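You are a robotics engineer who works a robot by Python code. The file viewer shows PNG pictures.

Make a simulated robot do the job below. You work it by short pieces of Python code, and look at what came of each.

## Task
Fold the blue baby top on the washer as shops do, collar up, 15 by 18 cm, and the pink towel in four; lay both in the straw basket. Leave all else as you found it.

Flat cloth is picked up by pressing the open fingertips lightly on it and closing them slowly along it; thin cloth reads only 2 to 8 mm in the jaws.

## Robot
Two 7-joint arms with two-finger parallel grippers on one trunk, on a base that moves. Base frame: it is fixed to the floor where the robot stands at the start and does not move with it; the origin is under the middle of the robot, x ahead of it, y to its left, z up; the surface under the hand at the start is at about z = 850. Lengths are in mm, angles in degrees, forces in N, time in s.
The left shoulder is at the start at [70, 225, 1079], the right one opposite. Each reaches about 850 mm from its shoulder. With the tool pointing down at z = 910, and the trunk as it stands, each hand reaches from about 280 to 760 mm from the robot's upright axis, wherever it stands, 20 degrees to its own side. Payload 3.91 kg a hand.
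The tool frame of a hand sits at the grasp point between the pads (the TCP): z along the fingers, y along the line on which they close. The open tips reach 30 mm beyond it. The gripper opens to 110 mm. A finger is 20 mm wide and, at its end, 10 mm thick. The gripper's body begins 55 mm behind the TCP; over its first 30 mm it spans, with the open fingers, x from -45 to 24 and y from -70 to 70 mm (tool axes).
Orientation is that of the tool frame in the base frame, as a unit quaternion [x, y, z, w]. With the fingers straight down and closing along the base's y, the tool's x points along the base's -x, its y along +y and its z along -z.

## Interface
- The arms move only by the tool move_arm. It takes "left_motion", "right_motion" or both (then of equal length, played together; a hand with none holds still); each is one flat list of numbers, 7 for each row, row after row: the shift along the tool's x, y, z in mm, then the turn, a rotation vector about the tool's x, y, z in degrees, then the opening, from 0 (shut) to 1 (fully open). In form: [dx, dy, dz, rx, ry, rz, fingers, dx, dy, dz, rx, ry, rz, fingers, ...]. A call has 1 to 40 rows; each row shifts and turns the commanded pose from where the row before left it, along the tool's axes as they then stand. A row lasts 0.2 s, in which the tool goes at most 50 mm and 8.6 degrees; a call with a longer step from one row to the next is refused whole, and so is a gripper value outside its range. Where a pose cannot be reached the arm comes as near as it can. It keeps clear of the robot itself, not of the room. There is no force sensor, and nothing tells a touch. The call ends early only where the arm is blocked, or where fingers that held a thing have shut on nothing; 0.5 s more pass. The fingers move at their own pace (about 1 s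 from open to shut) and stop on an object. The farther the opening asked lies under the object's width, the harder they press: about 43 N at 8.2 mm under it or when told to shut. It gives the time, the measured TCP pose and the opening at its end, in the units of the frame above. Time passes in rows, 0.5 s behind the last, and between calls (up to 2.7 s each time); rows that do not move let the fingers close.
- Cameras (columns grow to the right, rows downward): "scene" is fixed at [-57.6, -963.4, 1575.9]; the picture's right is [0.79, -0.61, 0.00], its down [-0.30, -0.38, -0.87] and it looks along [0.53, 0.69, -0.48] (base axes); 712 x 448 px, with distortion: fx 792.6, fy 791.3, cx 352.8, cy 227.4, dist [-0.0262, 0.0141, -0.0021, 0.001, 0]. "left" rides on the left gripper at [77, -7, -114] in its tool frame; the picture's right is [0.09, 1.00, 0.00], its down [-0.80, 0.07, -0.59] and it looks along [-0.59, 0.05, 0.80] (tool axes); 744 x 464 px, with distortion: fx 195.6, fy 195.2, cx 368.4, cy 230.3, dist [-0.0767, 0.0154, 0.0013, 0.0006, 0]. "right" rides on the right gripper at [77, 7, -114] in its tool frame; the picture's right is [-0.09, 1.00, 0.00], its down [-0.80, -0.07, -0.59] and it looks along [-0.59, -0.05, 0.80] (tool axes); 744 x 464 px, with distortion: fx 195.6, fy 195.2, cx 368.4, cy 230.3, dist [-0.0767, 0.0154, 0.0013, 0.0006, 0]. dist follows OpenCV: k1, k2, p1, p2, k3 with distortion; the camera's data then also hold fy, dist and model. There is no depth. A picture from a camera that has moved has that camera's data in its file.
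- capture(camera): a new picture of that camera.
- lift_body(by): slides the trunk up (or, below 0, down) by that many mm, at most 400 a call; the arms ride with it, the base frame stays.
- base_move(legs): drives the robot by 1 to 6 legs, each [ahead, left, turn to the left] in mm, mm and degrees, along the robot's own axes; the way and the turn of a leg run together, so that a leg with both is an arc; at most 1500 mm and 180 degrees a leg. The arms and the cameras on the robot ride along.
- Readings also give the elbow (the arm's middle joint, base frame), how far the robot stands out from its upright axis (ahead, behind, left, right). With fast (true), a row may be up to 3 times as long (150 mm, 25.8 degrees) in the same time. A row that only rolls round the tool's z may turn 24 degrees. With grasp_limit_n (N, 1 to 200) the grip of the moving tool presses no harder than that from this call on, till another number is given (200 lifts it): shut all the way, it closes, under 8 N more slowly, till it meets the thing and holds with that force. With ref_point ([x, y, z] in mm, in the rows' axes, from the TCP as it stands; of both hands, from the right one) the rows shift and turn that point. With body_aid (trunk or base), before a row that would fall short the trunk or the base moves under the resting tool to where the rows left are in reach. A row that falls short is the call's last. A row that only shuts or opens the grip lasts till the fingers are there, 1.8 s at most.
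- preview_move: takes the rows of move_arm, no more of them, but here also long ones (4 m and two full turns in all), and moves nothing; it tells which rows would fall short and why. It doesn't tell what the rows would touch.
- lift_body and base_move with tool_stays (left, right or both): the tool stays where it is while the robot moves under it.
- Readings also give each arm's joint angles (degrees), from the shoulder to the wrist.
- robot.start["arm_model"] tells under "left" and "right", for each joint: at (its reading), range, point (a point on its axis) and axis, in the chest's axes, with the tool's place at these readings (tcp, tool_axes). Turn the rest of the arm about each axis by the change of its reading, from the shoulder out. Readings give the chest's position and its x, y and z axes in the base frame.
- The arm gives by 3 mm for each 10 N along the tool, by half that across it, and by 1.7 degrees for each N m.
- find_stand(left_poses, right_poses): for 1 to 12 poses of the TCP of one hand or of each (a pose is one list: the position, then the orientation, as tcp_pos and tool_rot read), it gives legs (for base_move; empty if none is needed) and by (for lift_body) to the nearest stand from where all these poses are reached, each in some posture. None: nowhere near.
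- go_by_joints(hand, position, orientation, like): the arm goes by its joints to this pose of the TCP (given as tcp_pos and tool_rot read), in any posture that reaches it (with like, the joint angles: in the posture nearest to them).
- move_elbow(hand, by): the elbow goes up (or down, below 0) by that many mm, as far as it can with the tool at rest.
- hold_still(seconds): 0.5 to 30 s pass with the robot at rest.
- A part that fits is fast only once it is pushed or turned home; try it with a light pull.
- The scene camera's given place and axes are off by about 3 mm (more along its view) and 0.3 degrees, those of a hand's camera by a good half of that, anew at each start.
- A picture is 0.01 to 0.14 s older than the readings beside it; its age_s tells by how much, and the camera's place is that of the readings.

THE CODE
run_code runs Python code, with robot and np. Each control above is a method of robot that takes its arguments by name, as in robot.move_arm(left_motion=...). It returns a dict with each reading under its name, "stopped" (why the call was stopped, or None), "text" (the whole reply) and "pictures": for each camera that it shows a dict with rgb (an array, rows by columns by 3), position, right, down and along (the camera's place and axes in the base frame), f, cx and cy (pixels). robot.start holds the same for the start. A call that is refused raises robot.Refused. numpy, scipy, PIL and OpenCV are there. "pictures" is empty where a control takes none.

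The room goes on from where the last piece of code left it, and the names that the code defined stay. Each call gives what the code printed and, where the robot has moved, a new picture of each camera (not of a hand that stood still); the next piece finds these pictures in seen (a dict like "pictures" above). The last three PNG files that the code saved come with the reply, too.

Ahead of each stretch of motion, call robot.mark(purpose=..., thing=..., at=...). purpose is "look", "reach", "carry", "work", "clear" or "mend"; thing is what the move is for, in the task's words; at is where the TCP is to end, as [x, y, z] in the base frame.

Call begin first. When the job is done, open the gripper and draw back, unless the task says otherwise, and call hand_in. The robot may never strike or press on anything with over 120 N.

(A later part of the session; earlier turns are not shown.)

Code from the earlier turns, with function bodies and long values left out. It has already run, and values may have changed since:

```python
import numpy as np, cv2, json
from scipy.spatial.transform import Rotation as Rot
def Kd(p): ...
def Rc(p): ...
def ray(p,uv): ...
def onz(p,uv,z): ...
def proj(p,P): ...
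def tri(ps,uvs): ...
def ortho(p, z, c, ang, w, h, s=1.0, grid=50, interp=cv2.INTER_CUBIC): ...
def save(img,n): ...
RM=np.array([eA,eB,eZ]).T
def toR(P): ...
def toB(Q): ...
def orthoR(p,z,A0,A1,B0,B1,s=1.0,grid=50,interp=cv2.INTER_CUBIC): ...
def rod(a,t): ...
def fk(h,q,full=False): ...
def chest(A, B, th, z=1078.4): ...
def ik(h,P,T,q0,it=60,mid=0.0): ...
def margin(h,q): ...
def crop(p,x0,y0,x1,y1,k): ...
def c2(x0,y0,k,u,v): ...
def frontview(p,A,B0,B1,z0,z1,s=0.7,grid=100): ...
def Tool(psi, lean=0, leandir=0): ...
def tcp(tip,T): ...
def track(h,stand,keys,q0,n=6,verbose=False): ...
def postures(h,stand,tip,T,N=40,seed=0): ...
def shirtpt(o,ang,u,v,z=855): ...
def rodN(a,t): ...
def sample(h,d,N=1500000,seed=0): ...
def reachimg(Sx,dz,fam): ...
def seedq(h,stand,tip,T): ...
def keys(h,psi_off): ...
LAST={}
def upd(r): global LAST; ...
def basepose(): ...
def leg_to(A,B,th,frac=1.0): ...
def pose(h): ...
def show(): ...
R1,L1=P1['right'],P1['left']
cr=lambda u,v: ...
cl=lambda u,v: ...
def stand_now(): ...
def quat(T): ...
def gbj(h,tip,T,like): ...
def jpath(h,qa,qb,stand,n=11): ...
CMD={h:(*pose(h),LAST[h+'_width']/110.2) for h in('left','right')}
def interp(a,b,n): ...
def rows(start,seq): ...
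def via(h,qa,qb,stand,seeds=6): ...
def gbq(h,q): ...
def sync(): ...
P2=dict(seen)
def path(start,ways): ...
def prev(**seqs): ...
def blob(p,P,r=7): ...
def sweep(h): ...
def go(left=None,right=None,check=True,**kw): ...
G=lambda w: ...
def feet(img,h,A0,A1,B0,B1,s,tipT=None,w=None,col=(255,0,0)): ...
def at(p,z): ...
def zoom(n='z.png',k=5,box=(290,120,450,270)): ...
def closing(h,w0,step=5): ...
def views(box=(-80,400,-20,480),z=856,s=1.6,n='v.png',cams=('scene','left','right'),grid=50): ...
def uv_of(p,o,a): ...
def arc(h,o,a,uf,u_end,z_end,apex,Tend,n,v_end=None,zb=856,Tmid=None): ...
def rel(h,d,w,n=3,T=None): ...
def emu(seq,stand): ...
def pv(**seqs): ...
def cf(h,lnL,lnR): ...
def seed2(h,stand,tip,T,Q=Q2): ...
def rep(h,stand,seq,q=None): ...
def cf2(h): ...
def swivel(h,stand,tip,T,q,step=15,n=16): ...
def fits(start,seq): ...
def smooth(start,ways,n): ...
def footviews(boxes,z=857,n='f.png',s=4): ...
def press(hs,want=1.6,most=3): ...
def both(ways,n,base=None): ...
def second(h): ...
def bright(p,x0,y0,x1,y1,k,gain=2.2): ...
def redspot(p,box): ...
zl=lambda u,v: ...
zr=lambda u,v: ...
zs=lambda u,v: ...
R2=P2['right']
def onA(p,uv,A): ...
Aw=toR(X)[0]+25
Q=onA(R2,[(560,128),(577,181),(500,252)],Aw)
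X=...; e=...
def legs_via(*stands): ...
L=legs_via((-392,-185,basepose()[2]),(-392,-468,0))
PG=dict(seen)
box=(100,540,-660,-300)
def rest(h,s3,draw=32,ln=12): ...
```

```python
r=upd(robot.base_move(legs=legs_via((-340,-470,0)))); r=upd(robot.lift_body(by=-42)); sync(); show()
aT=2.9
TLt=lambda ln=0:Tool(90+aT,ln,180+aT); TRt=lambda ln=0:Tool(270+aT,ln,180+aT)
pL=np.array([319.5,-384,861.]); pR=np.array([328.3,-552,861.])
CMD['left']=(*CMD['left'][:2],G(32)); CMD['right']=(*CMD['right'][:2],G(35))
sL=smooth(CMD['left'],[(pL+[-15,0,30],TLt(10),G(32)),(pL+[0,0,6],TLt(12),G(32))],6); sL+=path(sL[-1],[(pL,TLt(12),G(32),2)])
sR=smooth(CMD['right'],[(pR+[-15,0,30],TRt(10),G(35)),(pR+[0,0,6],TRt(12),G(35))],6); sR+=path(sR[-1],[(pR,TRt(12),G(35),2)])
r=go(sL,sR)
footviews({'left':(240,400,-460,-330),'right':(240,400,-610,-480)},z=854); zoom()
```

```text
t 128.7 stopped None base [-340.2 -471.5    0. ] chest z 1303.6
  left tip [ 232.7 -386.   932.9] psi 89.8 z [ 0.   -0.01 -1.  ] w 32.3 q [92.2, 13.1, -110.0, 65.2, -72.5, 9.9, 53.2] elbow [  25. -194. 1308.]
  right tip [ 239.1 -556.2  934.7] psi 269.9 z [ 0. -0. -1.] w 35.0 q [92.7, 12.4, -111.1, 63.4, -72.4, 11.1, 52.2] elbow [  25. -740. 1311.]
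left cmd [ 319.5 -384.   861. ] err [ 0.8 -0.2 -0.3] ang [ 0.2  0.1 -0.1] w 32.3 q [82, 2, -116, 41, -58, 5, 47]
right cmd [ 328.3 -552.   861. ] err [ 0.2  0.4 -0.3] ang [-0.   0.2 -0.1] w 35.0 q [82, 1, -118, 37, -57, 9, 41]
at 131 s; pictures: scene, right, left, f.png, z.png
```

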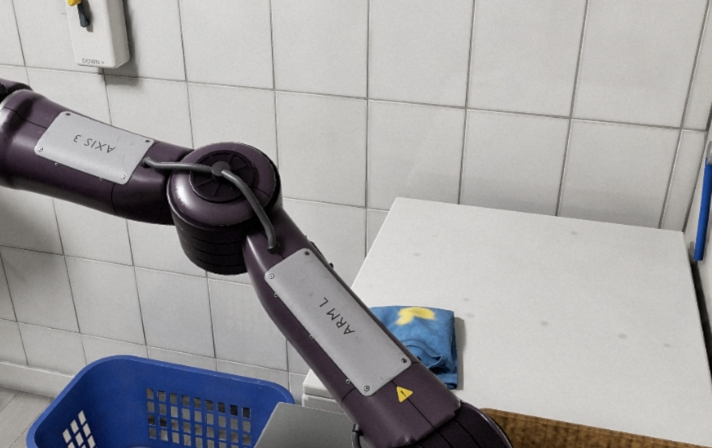

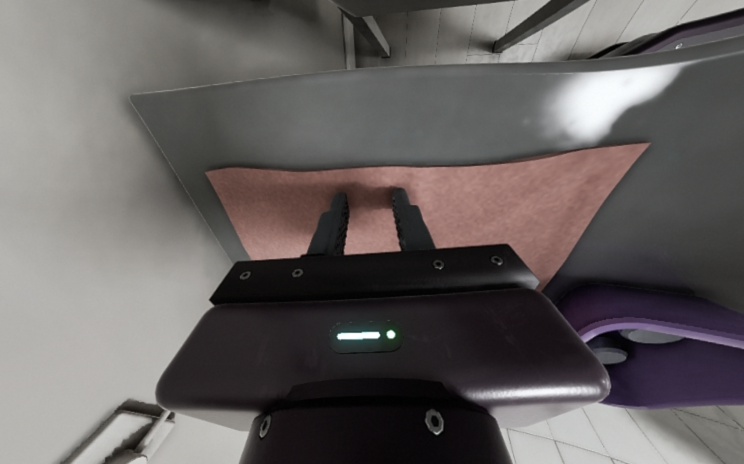

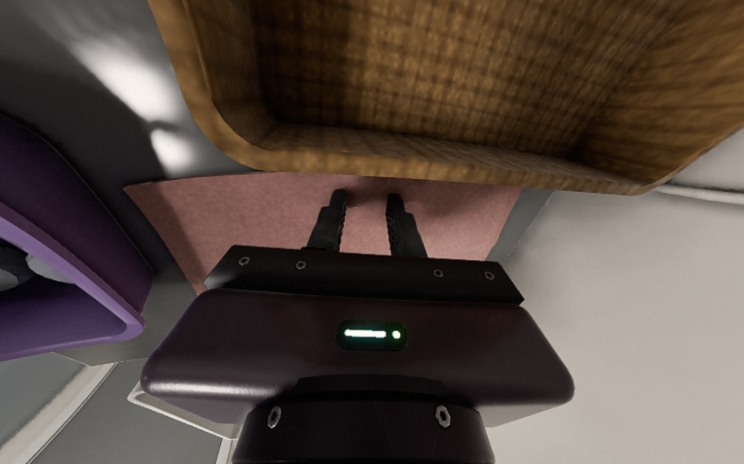

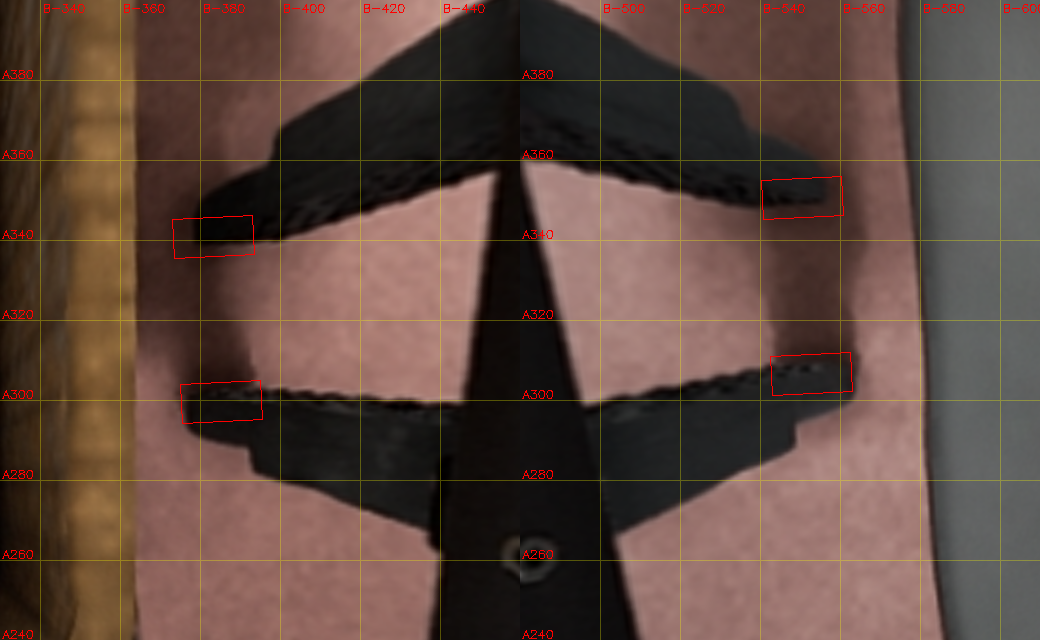

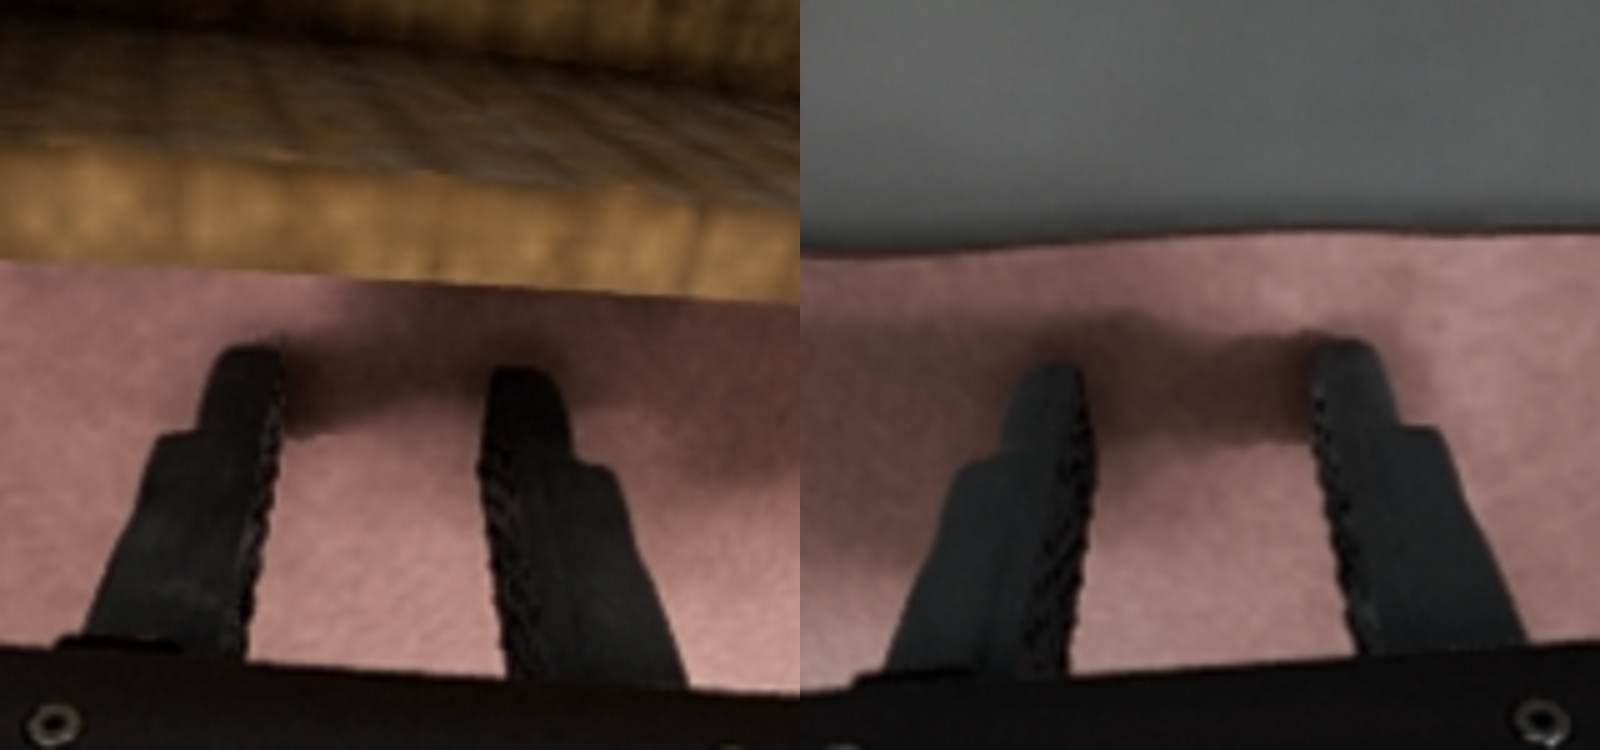

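```python
PH=dict(seen)
save(np.hstack([orthoR(PH['left'],853,*box,2,20),orthoR(PH['right'],853,*box,2,20)]),'a.png')
r=go(path(CMD['left'],[(at(pL,855.5),TLt(12),G(32),2)]),path(CMD['right'],[(at(pR,855.5),TRt(12),G(35),2)]))
print(press(('left','right'),want=1.3,most=2))
```

```text
left cmd [ 319.5 -384.   855.5] err [0.9 0.3 2.3] ang [ 0.1  0.1 -0. ] w 32.3 q [82, 2, -116, 39, -58, 5, 47]
right cmd [ 328.3 -552.   855.5] err [0.  0.1 2.2] ang [ 0.1  0.2 -0.1] w 34.7 q [82, 0, -118, 36, -56, 9, 40]
True
at 132 s; pictures: scene, right, a.png
```

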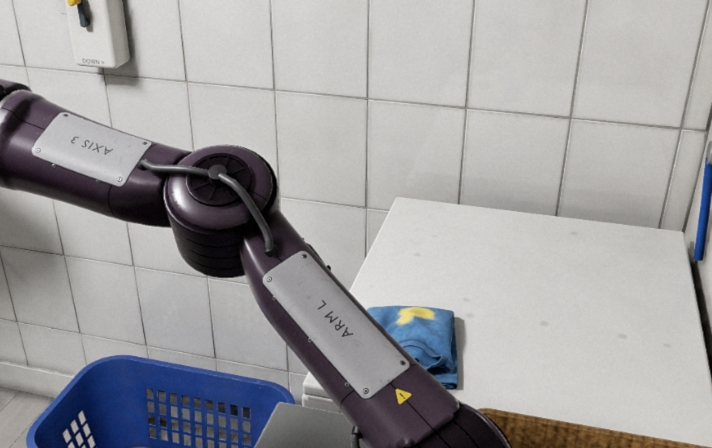

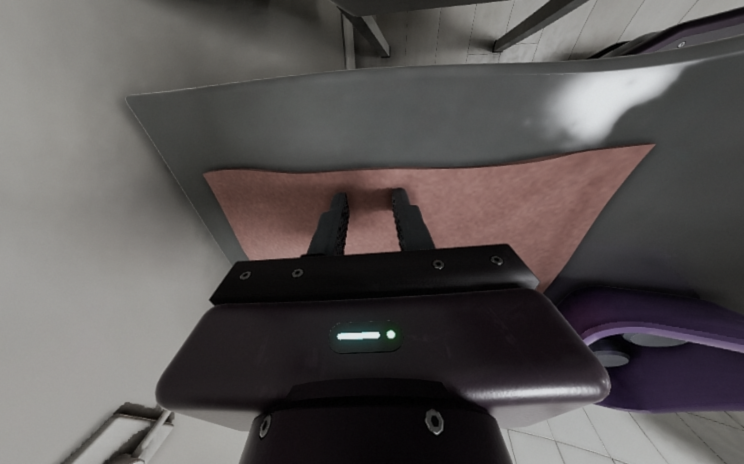

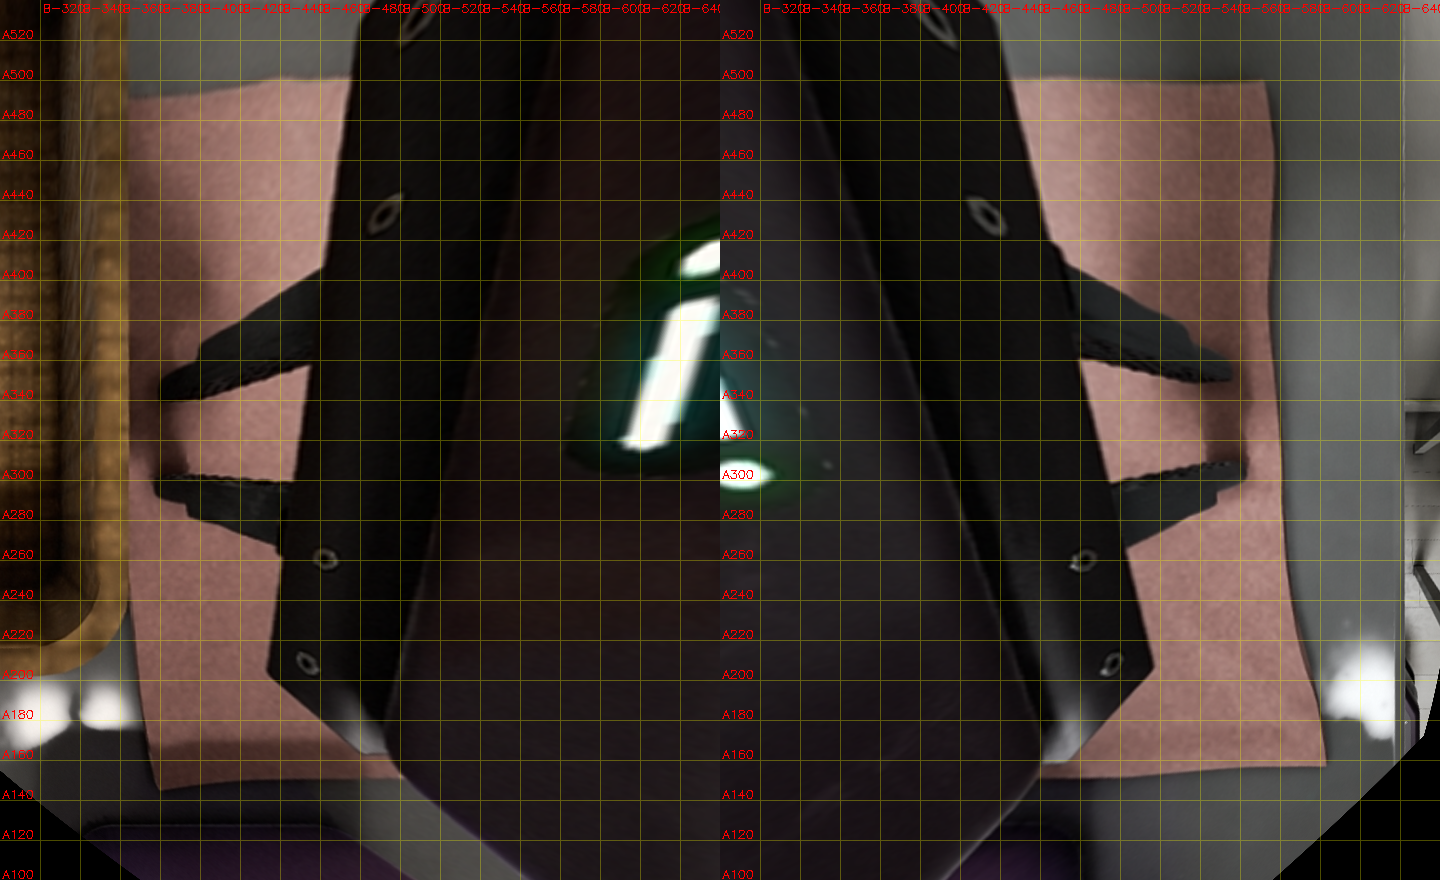

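```python
dT=-np.array([np.cos(np.radians(aT)),np.sin(np.radians(aT)),0])
def drawrows(h,p,Tf,w):
    return [(at(p+27*f*dT,850.7+23.3*np.sin(np.radians(12*(1-f)))),Tf(12*(1-f)),G(w)) for f in (0.15,0.35,0.58,0.8,0.95,1.0)]
r=go(drawrows('left',pL,TLt,32),drawrows('right',pR,TRt,35))
if r:
    print(press(('left','right'),want=1.2,most=2))
    PH={c:robot.capture(camera=c)['pictures'][c] for c in('left','right')}
    ims=[feet(feet(orthoR(PH[c],853.5,*box,2,20),'left',*box,2),'right',*box,2) for c in PH]; save(np.hstack(ims),'a.png')
```

```text
left cmd [ 292.5 -385.4  850.7] err [2.4 0.5 2.4] ang [ 0.2 -0.2 -0.1] w 32.0 q [60, -3, -23, 22, -60, -70, -14]
right cmd [ 301.3 -553.4  850.7] err [2.9 0.5 2.1] ang [-0.1 -0.4 -0.1] w 34.7 q [78, -13, -145, 16, -56, 44, 46]
True
at 136 s; pictures: scene, right, left, a.png
```

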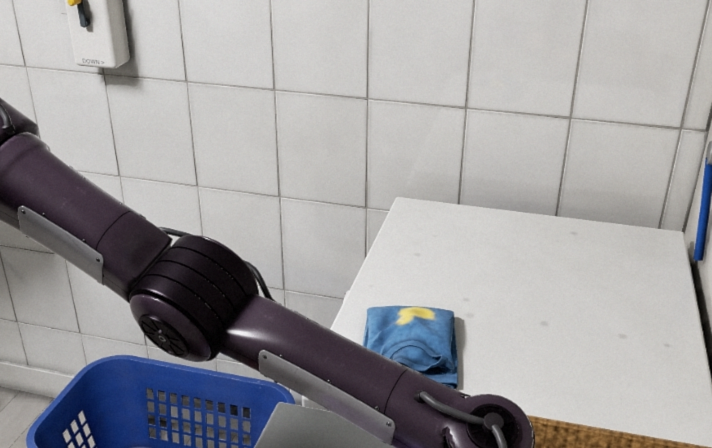

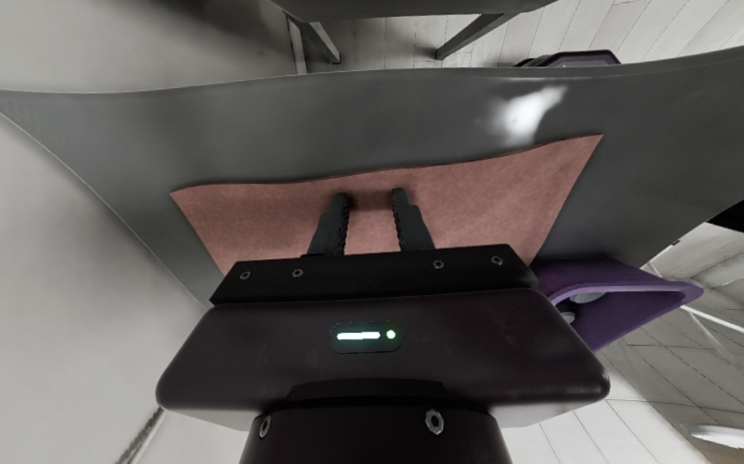

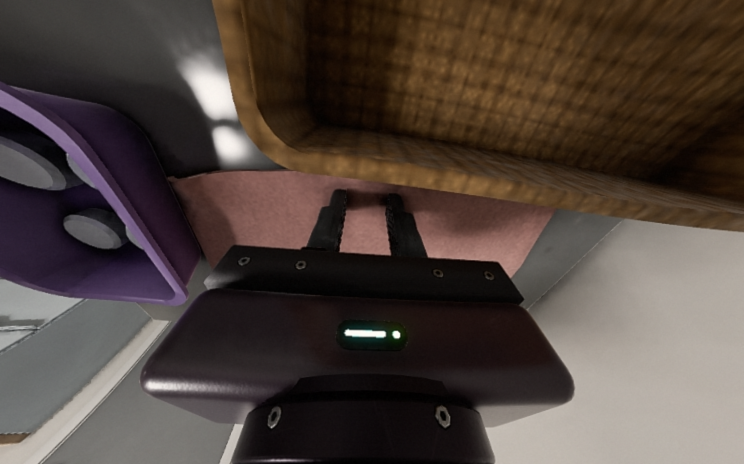

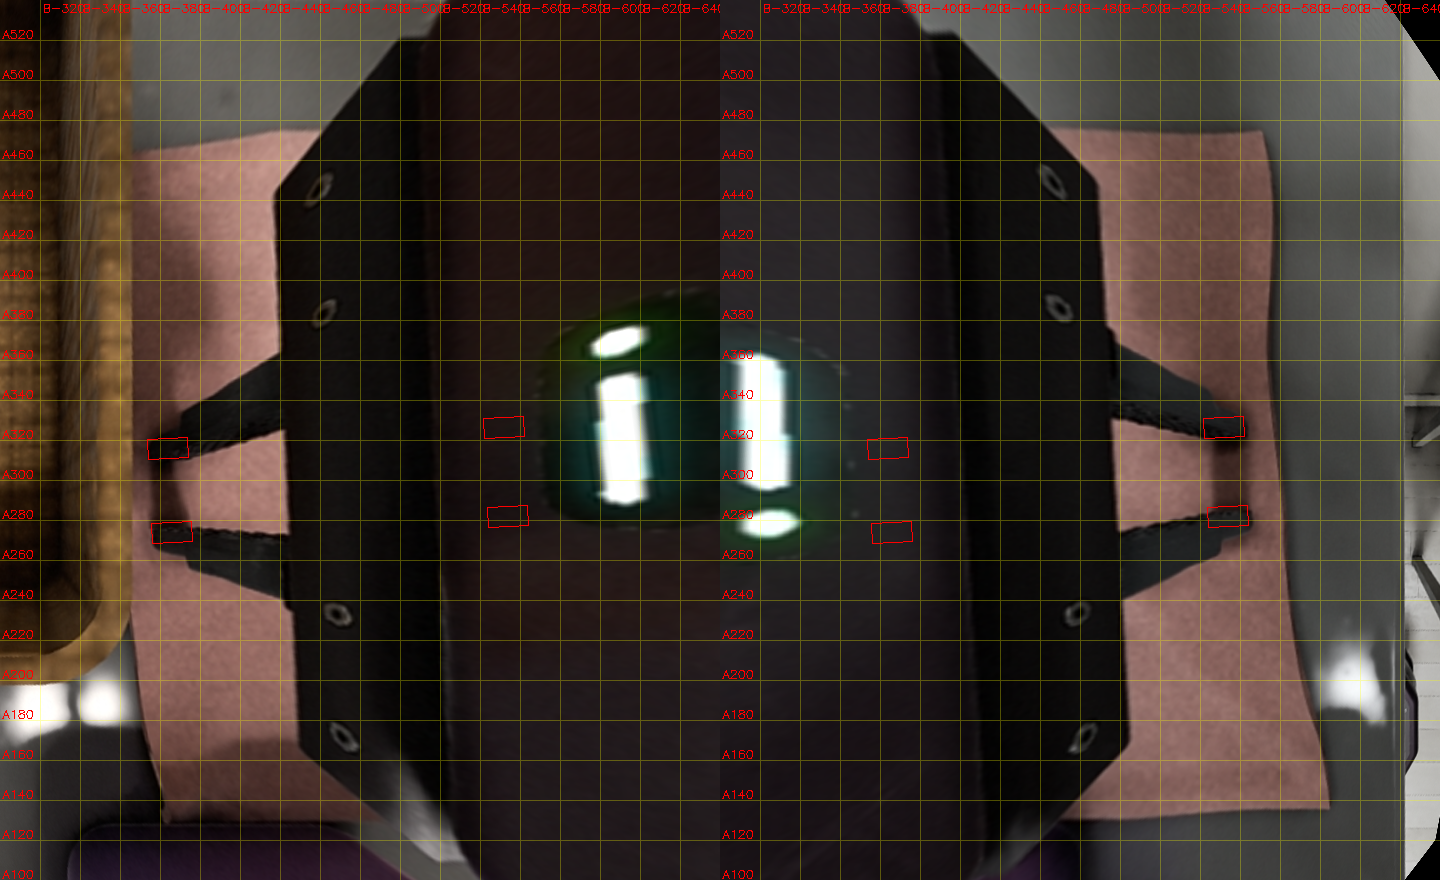

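```python
r=go(closing('left',32),closing('right',35))
zoom()
s4=(-342,-203,0)
def liftways(h,ln):
    p=CMD[h][0]; ps=90 if h=='left' else 270; B=-385.4 if h=='left' else -553.6
    return [(p+[-2,0,25],Tool(ps+aT,4,180),0),((270,B-1,970),Tool(ps+1,ln*0.7,180),0),((235,B-2,1030),Tool(ps,ln,180),0),((200,B-2,1042),Tool(ps,ln,180),0)]
def layways(h,ln):
    ps=90 if h=='left' else 270; B=-187+(84.1 if h=='left' else -84.1)
    return [((215,B,1035),Tool(ps,ln,180),0),((185,B,1010),Tool(ps,ln,180),0),((120,B,930),Tool(ps,ln,180),0),((60,B,866),Tool(ps,ln,180),0)]
for ln in (10,20,30):
    print(ln,pv(left=liftways('left',ln)+emu(layways('left',ln),s4),right=liftways('right',ln)+emu(layways('right',ln),s4)))
```

```text
left cmd [ 292.5 -385.4  850.7] err [1.5 0.1 2.3] ang [ 0.2 -0.1 -0. ] w 3.4 q [60, -3, -23, 22, -60, -70, -14]
right cmd [ 301.3 -553.4  850.7] err [1.6 0.5 2.2] ang [-0.1 -0.3  0.1] w 7.1 q [79, -12, -144, 18, -56, 42, 46]
10 left hand would fall short: row 4, 5, 6 (row 4: joint 6 at its end (1 is at the shoulder); short by 31.0 mm and 0.0 degrees; another posture of the arm reaches the last pose; with body_aid the robot looks for a place from which the rows are in reach)
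20 every row is in reach
30 every row is in reach
at 143 s; pictures: scene, right, left, z.png
```

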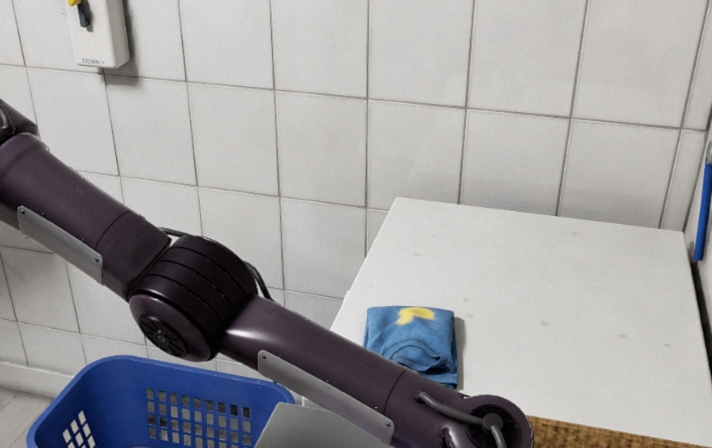

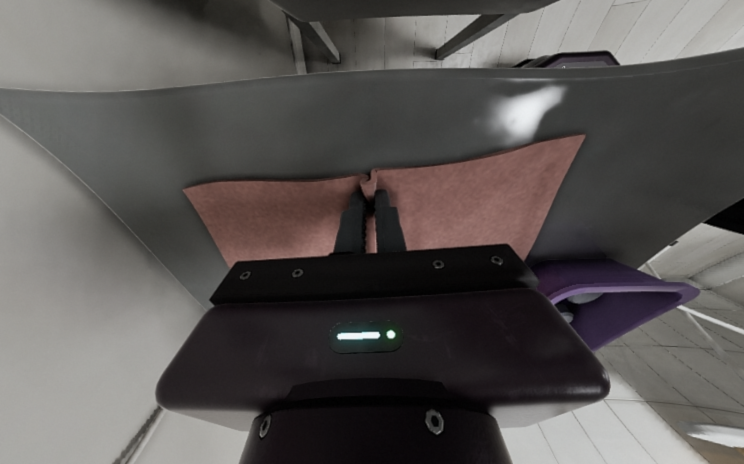

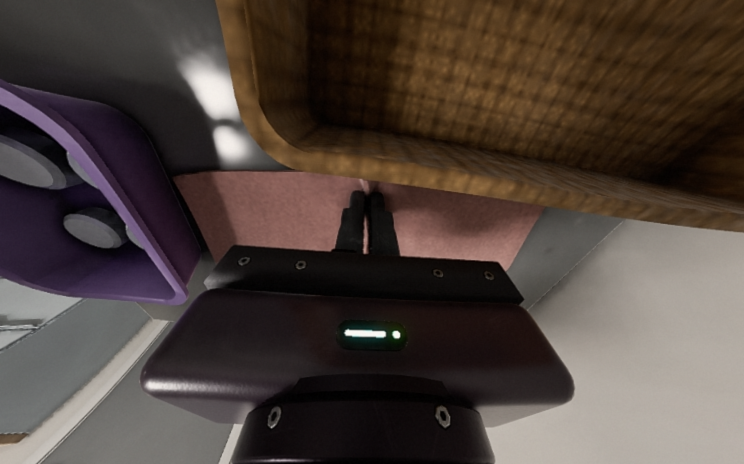

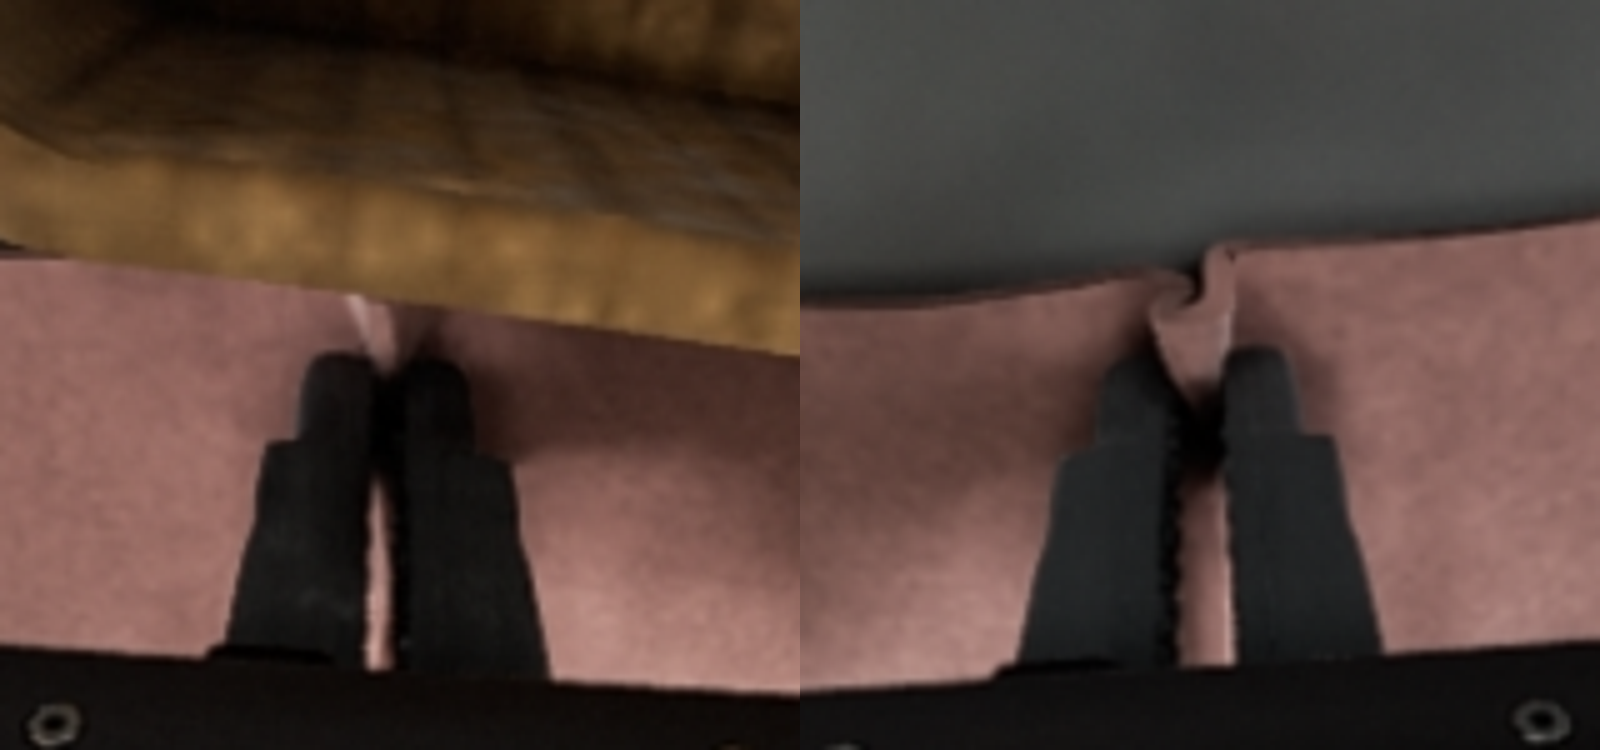

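```python
robot.mark(purpose='work',thing='pink towel: lift it at its middle so that it folds in half',at=toB([195,-555,1070]).tolist())
sL=smooth(CMD['left'],[((290,-385.5,872),Tool(92.5,5,182),0),((281,-385.8,910),Tool(92,16,181),0)],5)
sR=smooth(CMD['right'],[((298,-553.5,872),Tool(272.5,5,182),0),((287,-553.8,910),Tool(272,16,181),0)],5)
r=go(sL,sR); show()
print(swivel('left',stand_now(),CMD['left'][0],CMD['left'][1],LAST['left_joint angles'],-15,4))
```

```text
left cmd [ 281.  -385.8  910. ] err [ 0.4  0.7 -0.7] ang [-0.1  0.3  0.1] w 3.4 q [42, 2, -19, 64, -76, -80, 4]
right cmd [ 287.  -553.8  910. ] err [-0.3 -0.4 -1. ] ang [0.3 0.3 0.3] w 3.7 q [90, 16, -112, 68, -59, -5, 52]
t 144.8 stopped None base [-340.2 -471.5    0. ] chest z 1303.4
  left tip [ 281.4 -385.1  909.3] psi 92.1 z [ 0.27  0.   -0.96] w 3.4 q [41.8, 2.3, -18.9, 63.7, -76.2, -80.0, 4.3] elbow [ -58. -238. 1092.]
  right tip [ 286.7 -554.2  909. ] psi 272.3 z [ 0.27  0.01 -0.96] w 3.7 q [89.9, 15.6, -112.3, 68.3, -59.3, -4.7, 52.2] elbow [  22. -757. 1295.]
[[  40.    1.  -16.   64.  -68.  -83.   -6.    0.  -67. -247. 1085.]
 [  36.   -1.  -14.   67.  -59.  -86.  -16.    0.  -79. -254. 1074.]
 [  34.   -2.  -13.   70.  -49.  -87.  -26.    0.  -89. -260. 1066.]
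 [  32.   -2.  -13.   73.  -38.  -88.  -36.    0.  -98. -263. 1060.]]
at 145 s; pictures: scene, right, left
```

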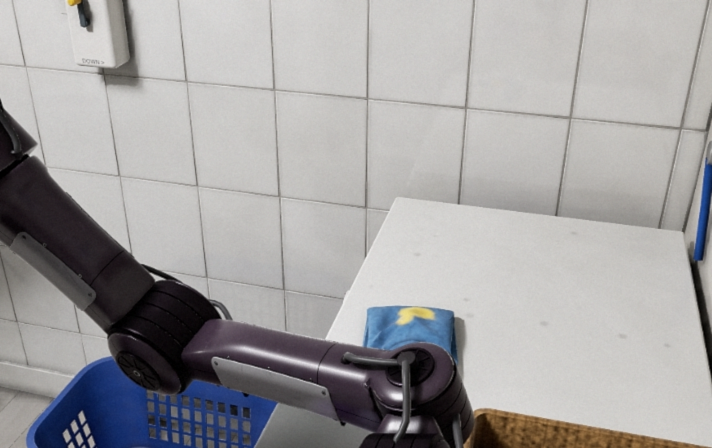

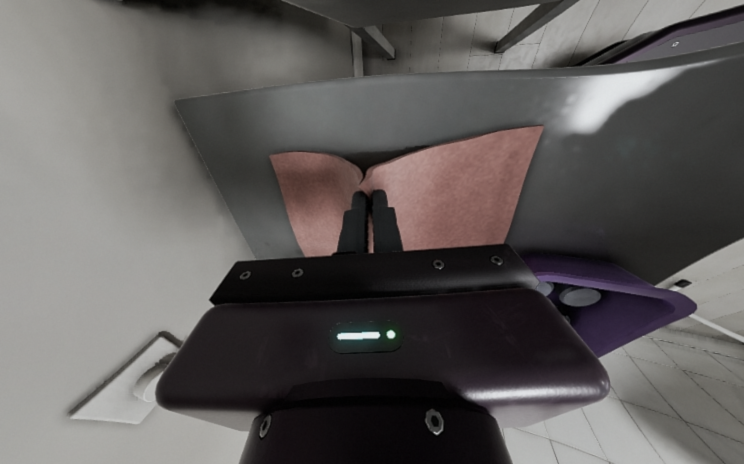

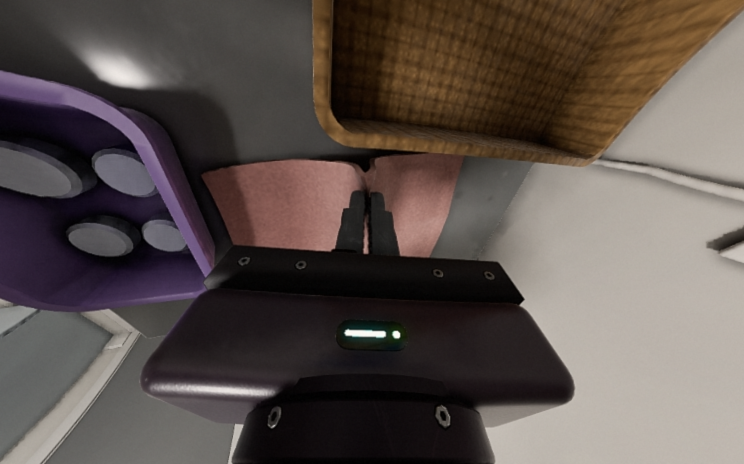

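```python
sn=stand_now()
for tip,ln in (((281,-385.8,910),16),((280,-386,925),28),((278,-386,935),35)):
    T=Tool(92,ln,181); q=track('left',sn,[(CMD['left'][0],CMD['left'][1]),(np.array(tip,float),T)],LAST['left_joint angles'])[-1][0]
    print(ln,q); print(swivel('left',sn,tip,T,q,20,8)[:,[0,1,2,3,4,5,7,10]])
```

```text
16 [ 34.  -2. -13.  71. -48. -88. -28.]
[[  37.   -1.  -14.   67.  -61.  -85.    0. 1076.]
 [  41.    2.  -18.   63.  -71.  -80.    0. 1091.]
 [  46.    6.  -27.   60.  -78.  -72.    0. 1110.]
 [  52.   10.  -38.   59.  -80.  -62.    0. 1131.]
 [  58.   13.  -51.   60.  -79.  -51.    0. 1156.]
 [  64.   16.  -65.   61.  -77.  -40.    0. 1184.]
 [  71.   17.  -78.   62.  -73.  -29.    0. 1213.]
 [  78.   17.  -92.   64.  -69.  -19.    0. 1244.]]
28 [ 30.   9. -25.  83. -46. -78. -18.]
[[  35.   11.  -29.   81.  -57.  -75.    0. 1070.]
 [  40.   15.  -37.   79.  -65.  -69.    0. 1091.]
 [  47.   19.  -47.   78.  -68.  -61.    0. 1119.]
 [  55.   22.  -59.   78.  -69.  -53.    0. 1151.]
 [  64.   24.  -73.   78.  -67.  -44.    0. 1186.]
 [  73.   25.  -86.   79.  -64.  -36.    0. 1222.]
 [  82.   24.  -99.   80.  -60.  -28.    0. 1260.]
 [  90.   21. -113.   81.  -54.  -21.    0. 1298.]]
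35 [ 31.  17. -35.  90. -41. -73. -12.]
[[  37.   20.  -41.   88.  -50.  -69.    0. 1083.]
 [  44.   24.  -49.   87.  -57.  -64.    0. 1110.]
 [  52.   26.  -61.   86.  -60.  -58.    0. 1142.]
 [  61.   28.  -73.   86.  -60.  -51.    0. 1178.]
 [  71.   28.  -86.   87.  -58.  -44.    0. 1217.]
 [  81.   27. -100.   87.  -55.  -37.    0. 1256.]
 [  90.   24. -113.   88.  -51.  -31.    0. 1296.]
 [  98.   19. -125.   89.  -46.  -24.    0. 1335.]]
at 145 s; pictures: none, as the robot has not moved
```

```python
r=upd(robot.move_elbow(hand='left',by=170)); show()
sL=smooth(CMD['left'],[((262,-386,975),Tool(91,18,180),0),((232,-386.5,1024),Tool(90,20,180),0),((198,-386.5,1040),Tool(90,20,180),0)],10)
sR=smooth(CMD['right'],[((265,-554.2,975),Tool(271,18,180),0),((233,-554.7,1024),Tool(270,20,180),0),((198,-554.7,1040),Tool(270,20,180),0)],10)
r=go(sL,sR)
zoom(box=(220,60,520,270),k=3)
```

```text
t 147.1 stopped None base [-340.2 -471.5    0. ] chest z 1303.1
  left tip [ 281.  -385.6  910.4] psi 92.1 z [ 0.28  0.   -0.96] w 3.4 q [82.0, 17.8, -97.6, 67.4, -67.2, -15.6, 50.2] elbow [  17. -171. 1260.]
  right tip [ 285.8 -554.5  909.4] psi 272.3 z [ 0.27  0.01 -0.96] w 3.7 q [90.0, 15.7, -112.2, 68.6, -59.4, -4.8, 52.3] elbow [  22. -757. 1295.]
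left cmd [ 198.  -386.5 1040. ] err [0.6 0.2 0.1] ang [ 0.1  0.2 -0.1] w 3.4 q [106, 27, -106, 102, -73, -7, 74]
right cmd [ 198.  -554.7 1040. ] err [-0.4 -1.5 -1. ] ang [0.  0.1 0. ] w 3.7 q [105, 28, -105, 103, -74, -8, 74]
at 151 s; pictures: scene, right, left, z.png
```

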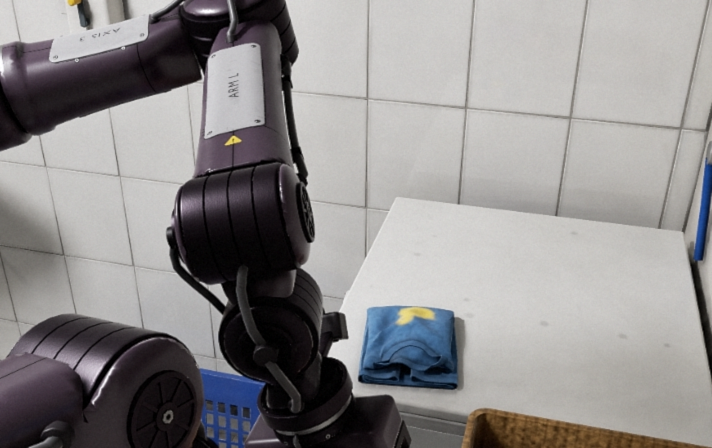

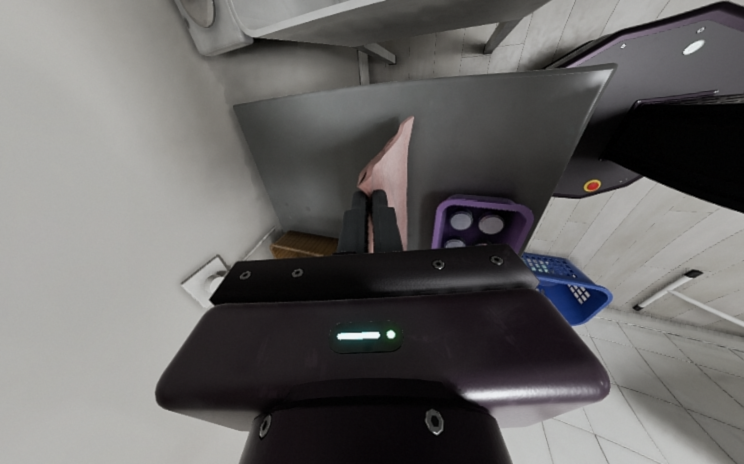

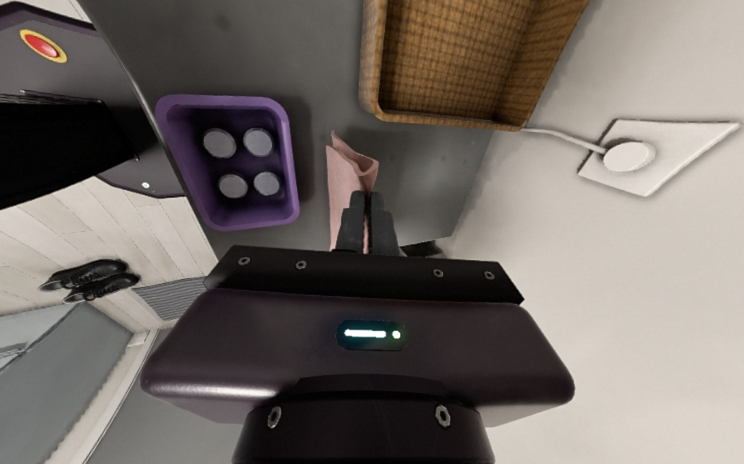

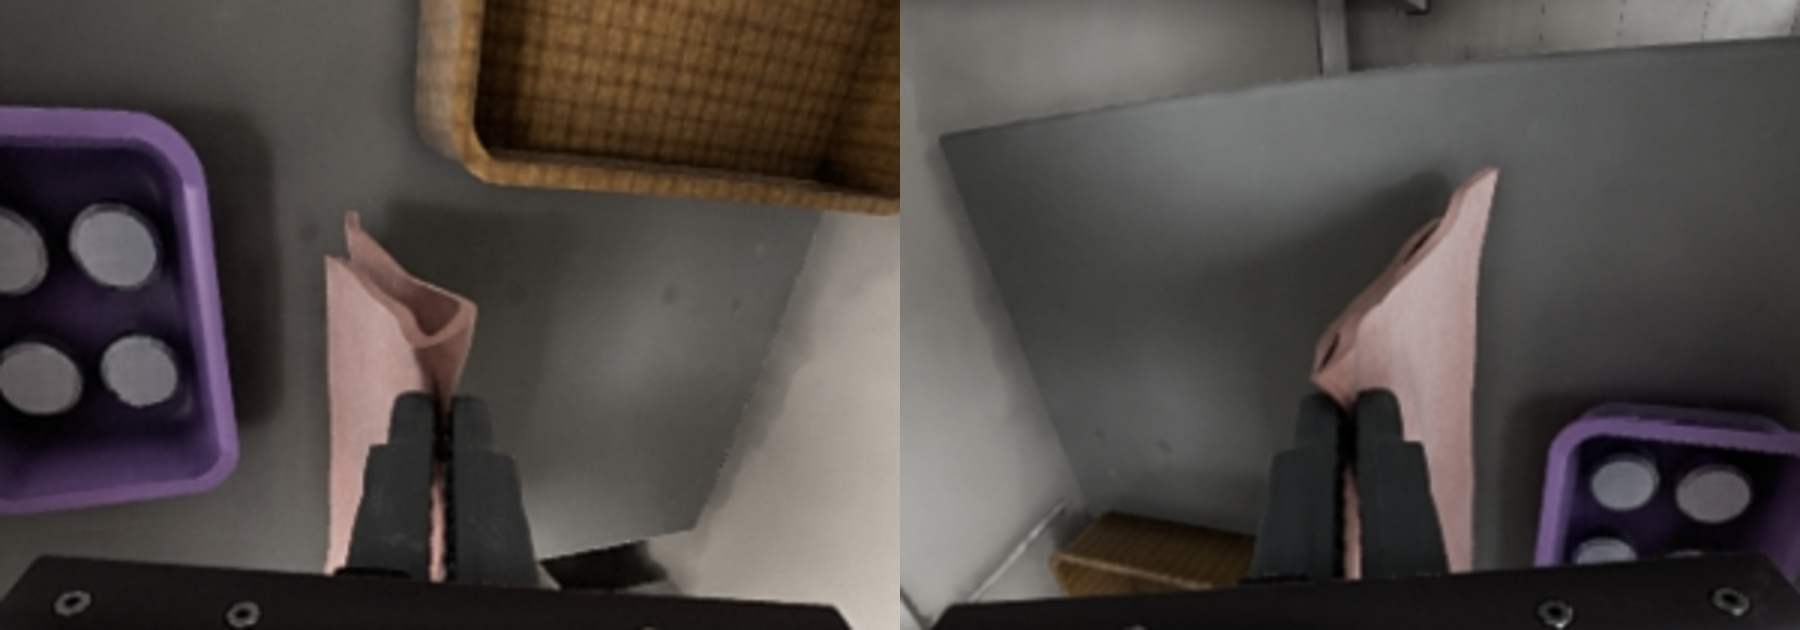

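```python
robot.mark(purpose='carry',thing='pink towel, folded in half',at=toB([40,-267,890]).tolist())
r=upd(robot.base_move(legs=legs_via((-361,-338,0),(-341,-204,0)))); sync(); show()
if not r['stopped']:
    def lay(h):
        ps=90 if h=='left' else 270; B=-183+(84.1 if h=='left' else -84.1)
        return [((203,B,1012),Tool(ps,20,180),0),((180,B,992),Tool(ps,22,180),0),((118,B,925),Tool(ps,28,180),0),((62,B,872),Tool(ps,30,180),0),((48,B,863),Tool(ps,30,180),0)]
    sL=smooth(CMD['left'],lay('left'),15); sR=smooth(CMD['right'],lay('right'),15)
    r=go(sL,sR)
    PI=views(box=(-20,260,-340,-30),z=857,s=2.4,cams=('left','right'),grid=20); zoom()
```

```text
t 154.1 stopped None base [-342.6 -201.5   -0.1] chest z 1302.6
  left tip [ 197.6 -117.7 1039.7] psi 90.0 z [ 0.34 -0.   -0.94] w 3.4 q [106.3, 27.2, -106.5, 102.3, -73.0, -7.0, 74.5] elbow [  -6.  143. 1375.]
  right tip [ 196.1 -287.5 1039.2] psi 270.2 z [ 0.34  0.   -0.94] w 3.7 q [105.2, 28.4, -105.3, 103.1, -73.7, -8.2, 74.0] elbow [  -8. -553. 1370.]
left cmd [ 48.  -98.9 863. ] err [ 1.2 -1.4 -0.8] ang [0.2 0.1 0.1] w 3.4 q [84, 27, -124, 121, -60, -53, 89]
right cmd [  48.  -267.1  863. ] err [ 2.1 -0.2 -1.2] ang [ 0.  -0.1 -0.1] w 3.4 q [83, 19, -122, 117, -66, -51, 98]
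at 159 s; pictures: scene, right, left, v.png, z.png
```

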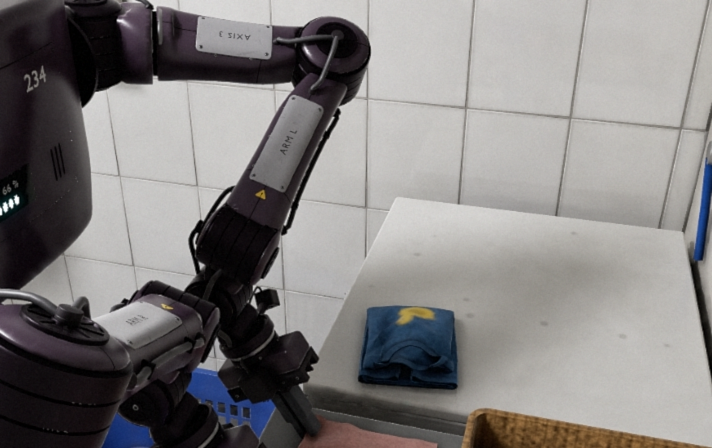

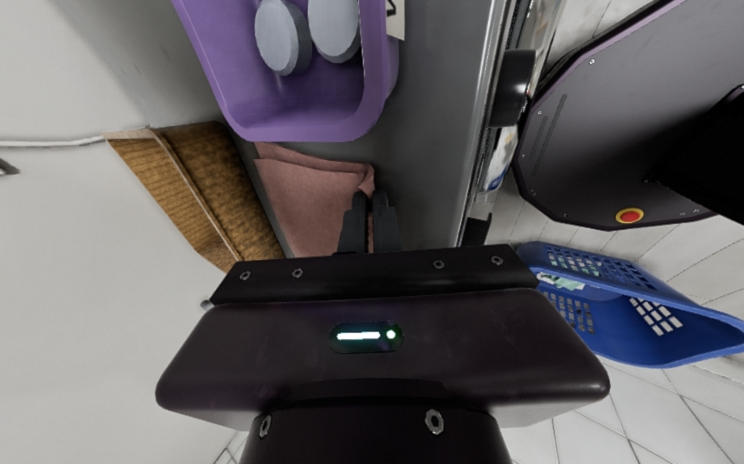

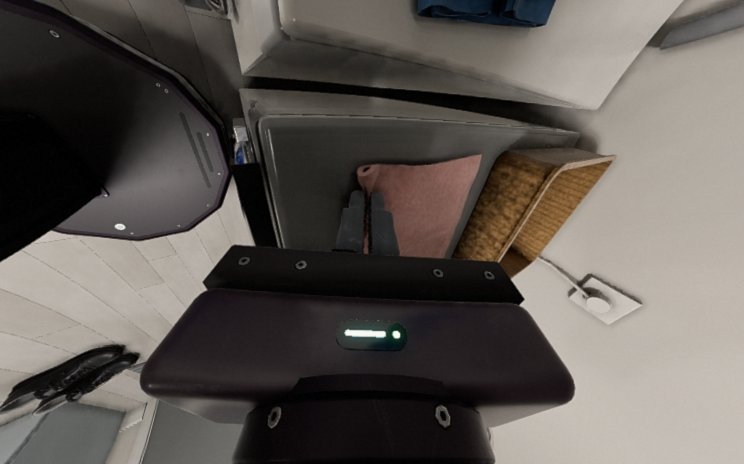

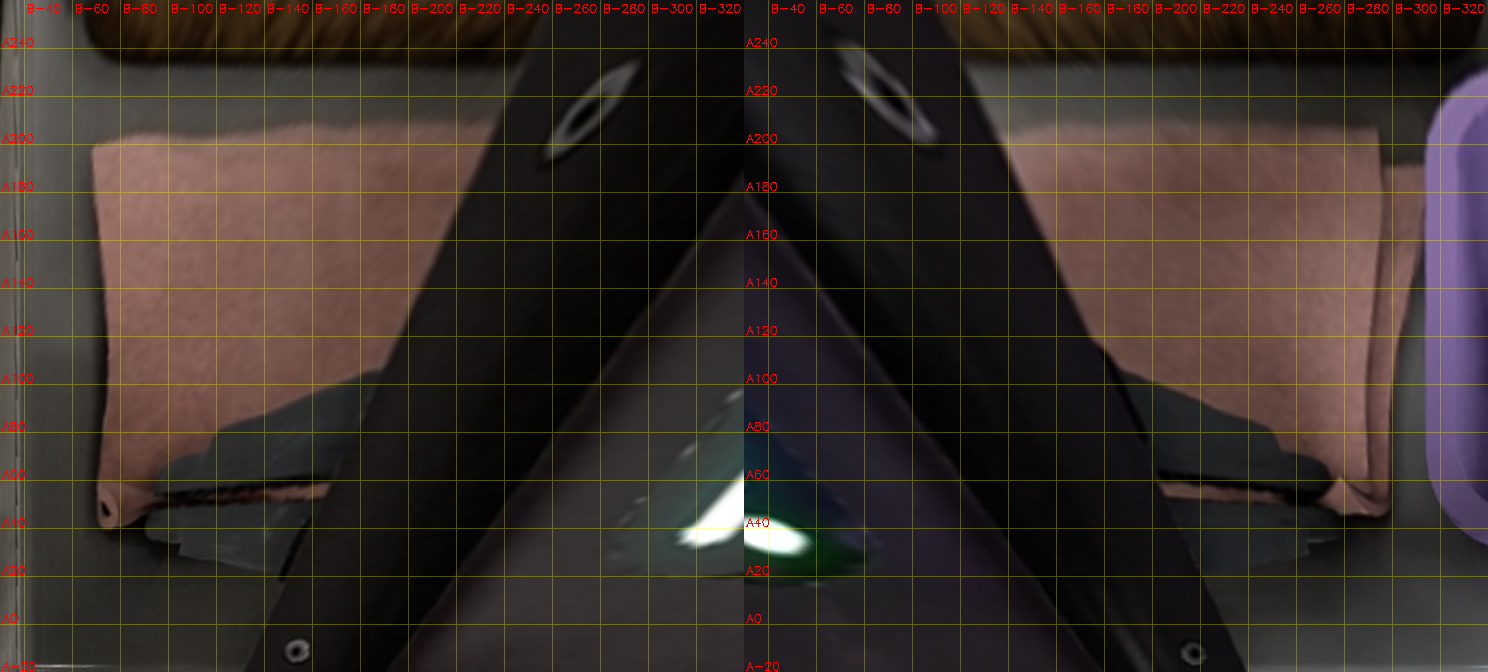

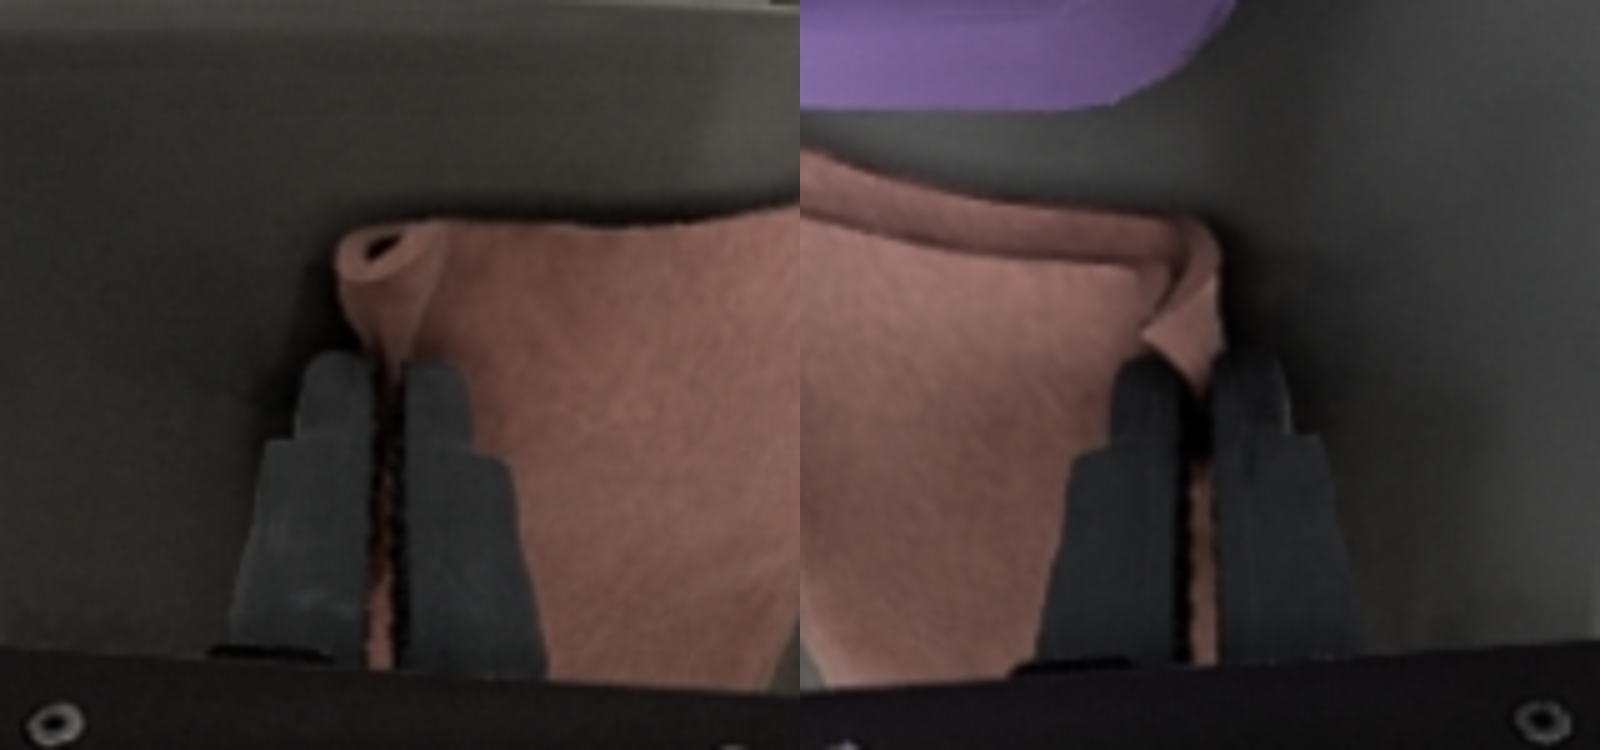

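```python
robot.mark(purpose='clear',thing='pink towel',at=toB([70,-267,950]).tolist())
def relways(h):
    p,T,_=CMD[h]; up=np.array([np.cos(np.radians(30)),0,np.sin(np.radians(30))]); ps=90 if h=='left' else 270
    a=path(CMD[h],[(p+np.array([-3,0,4.5]),T,G(20),3)])
    return a+[a[-1]]+smooth(a[-1],[(p+[-16,0,26],T,G(24)),(p+[10,0,60],Tool(ps,15,180),G(30))],6)
r=go(relways('left'),relways('right'))
PI=views(box=(-20,260,-340,-30),z=856,s=2.4,cams=('left','right'),grid=20)
```

```text
left cmd [ 58.  -98.9 923. ] err [ 0.7 -2.3  0.2] ang [ 0.  -0.2  0. ] w 29.2 q [92, 32, -112, 122, -70, -25, 87]
right cmd [  58.  -267.1  923. ] err [ 1.7 -0.6  0.2] ang [-0.1  0.1 -0. ] w 30.6 q [91, 25, -110, 118, -72, -23, 91]
at 161 s; pictures: scene, right, left, v.png
```

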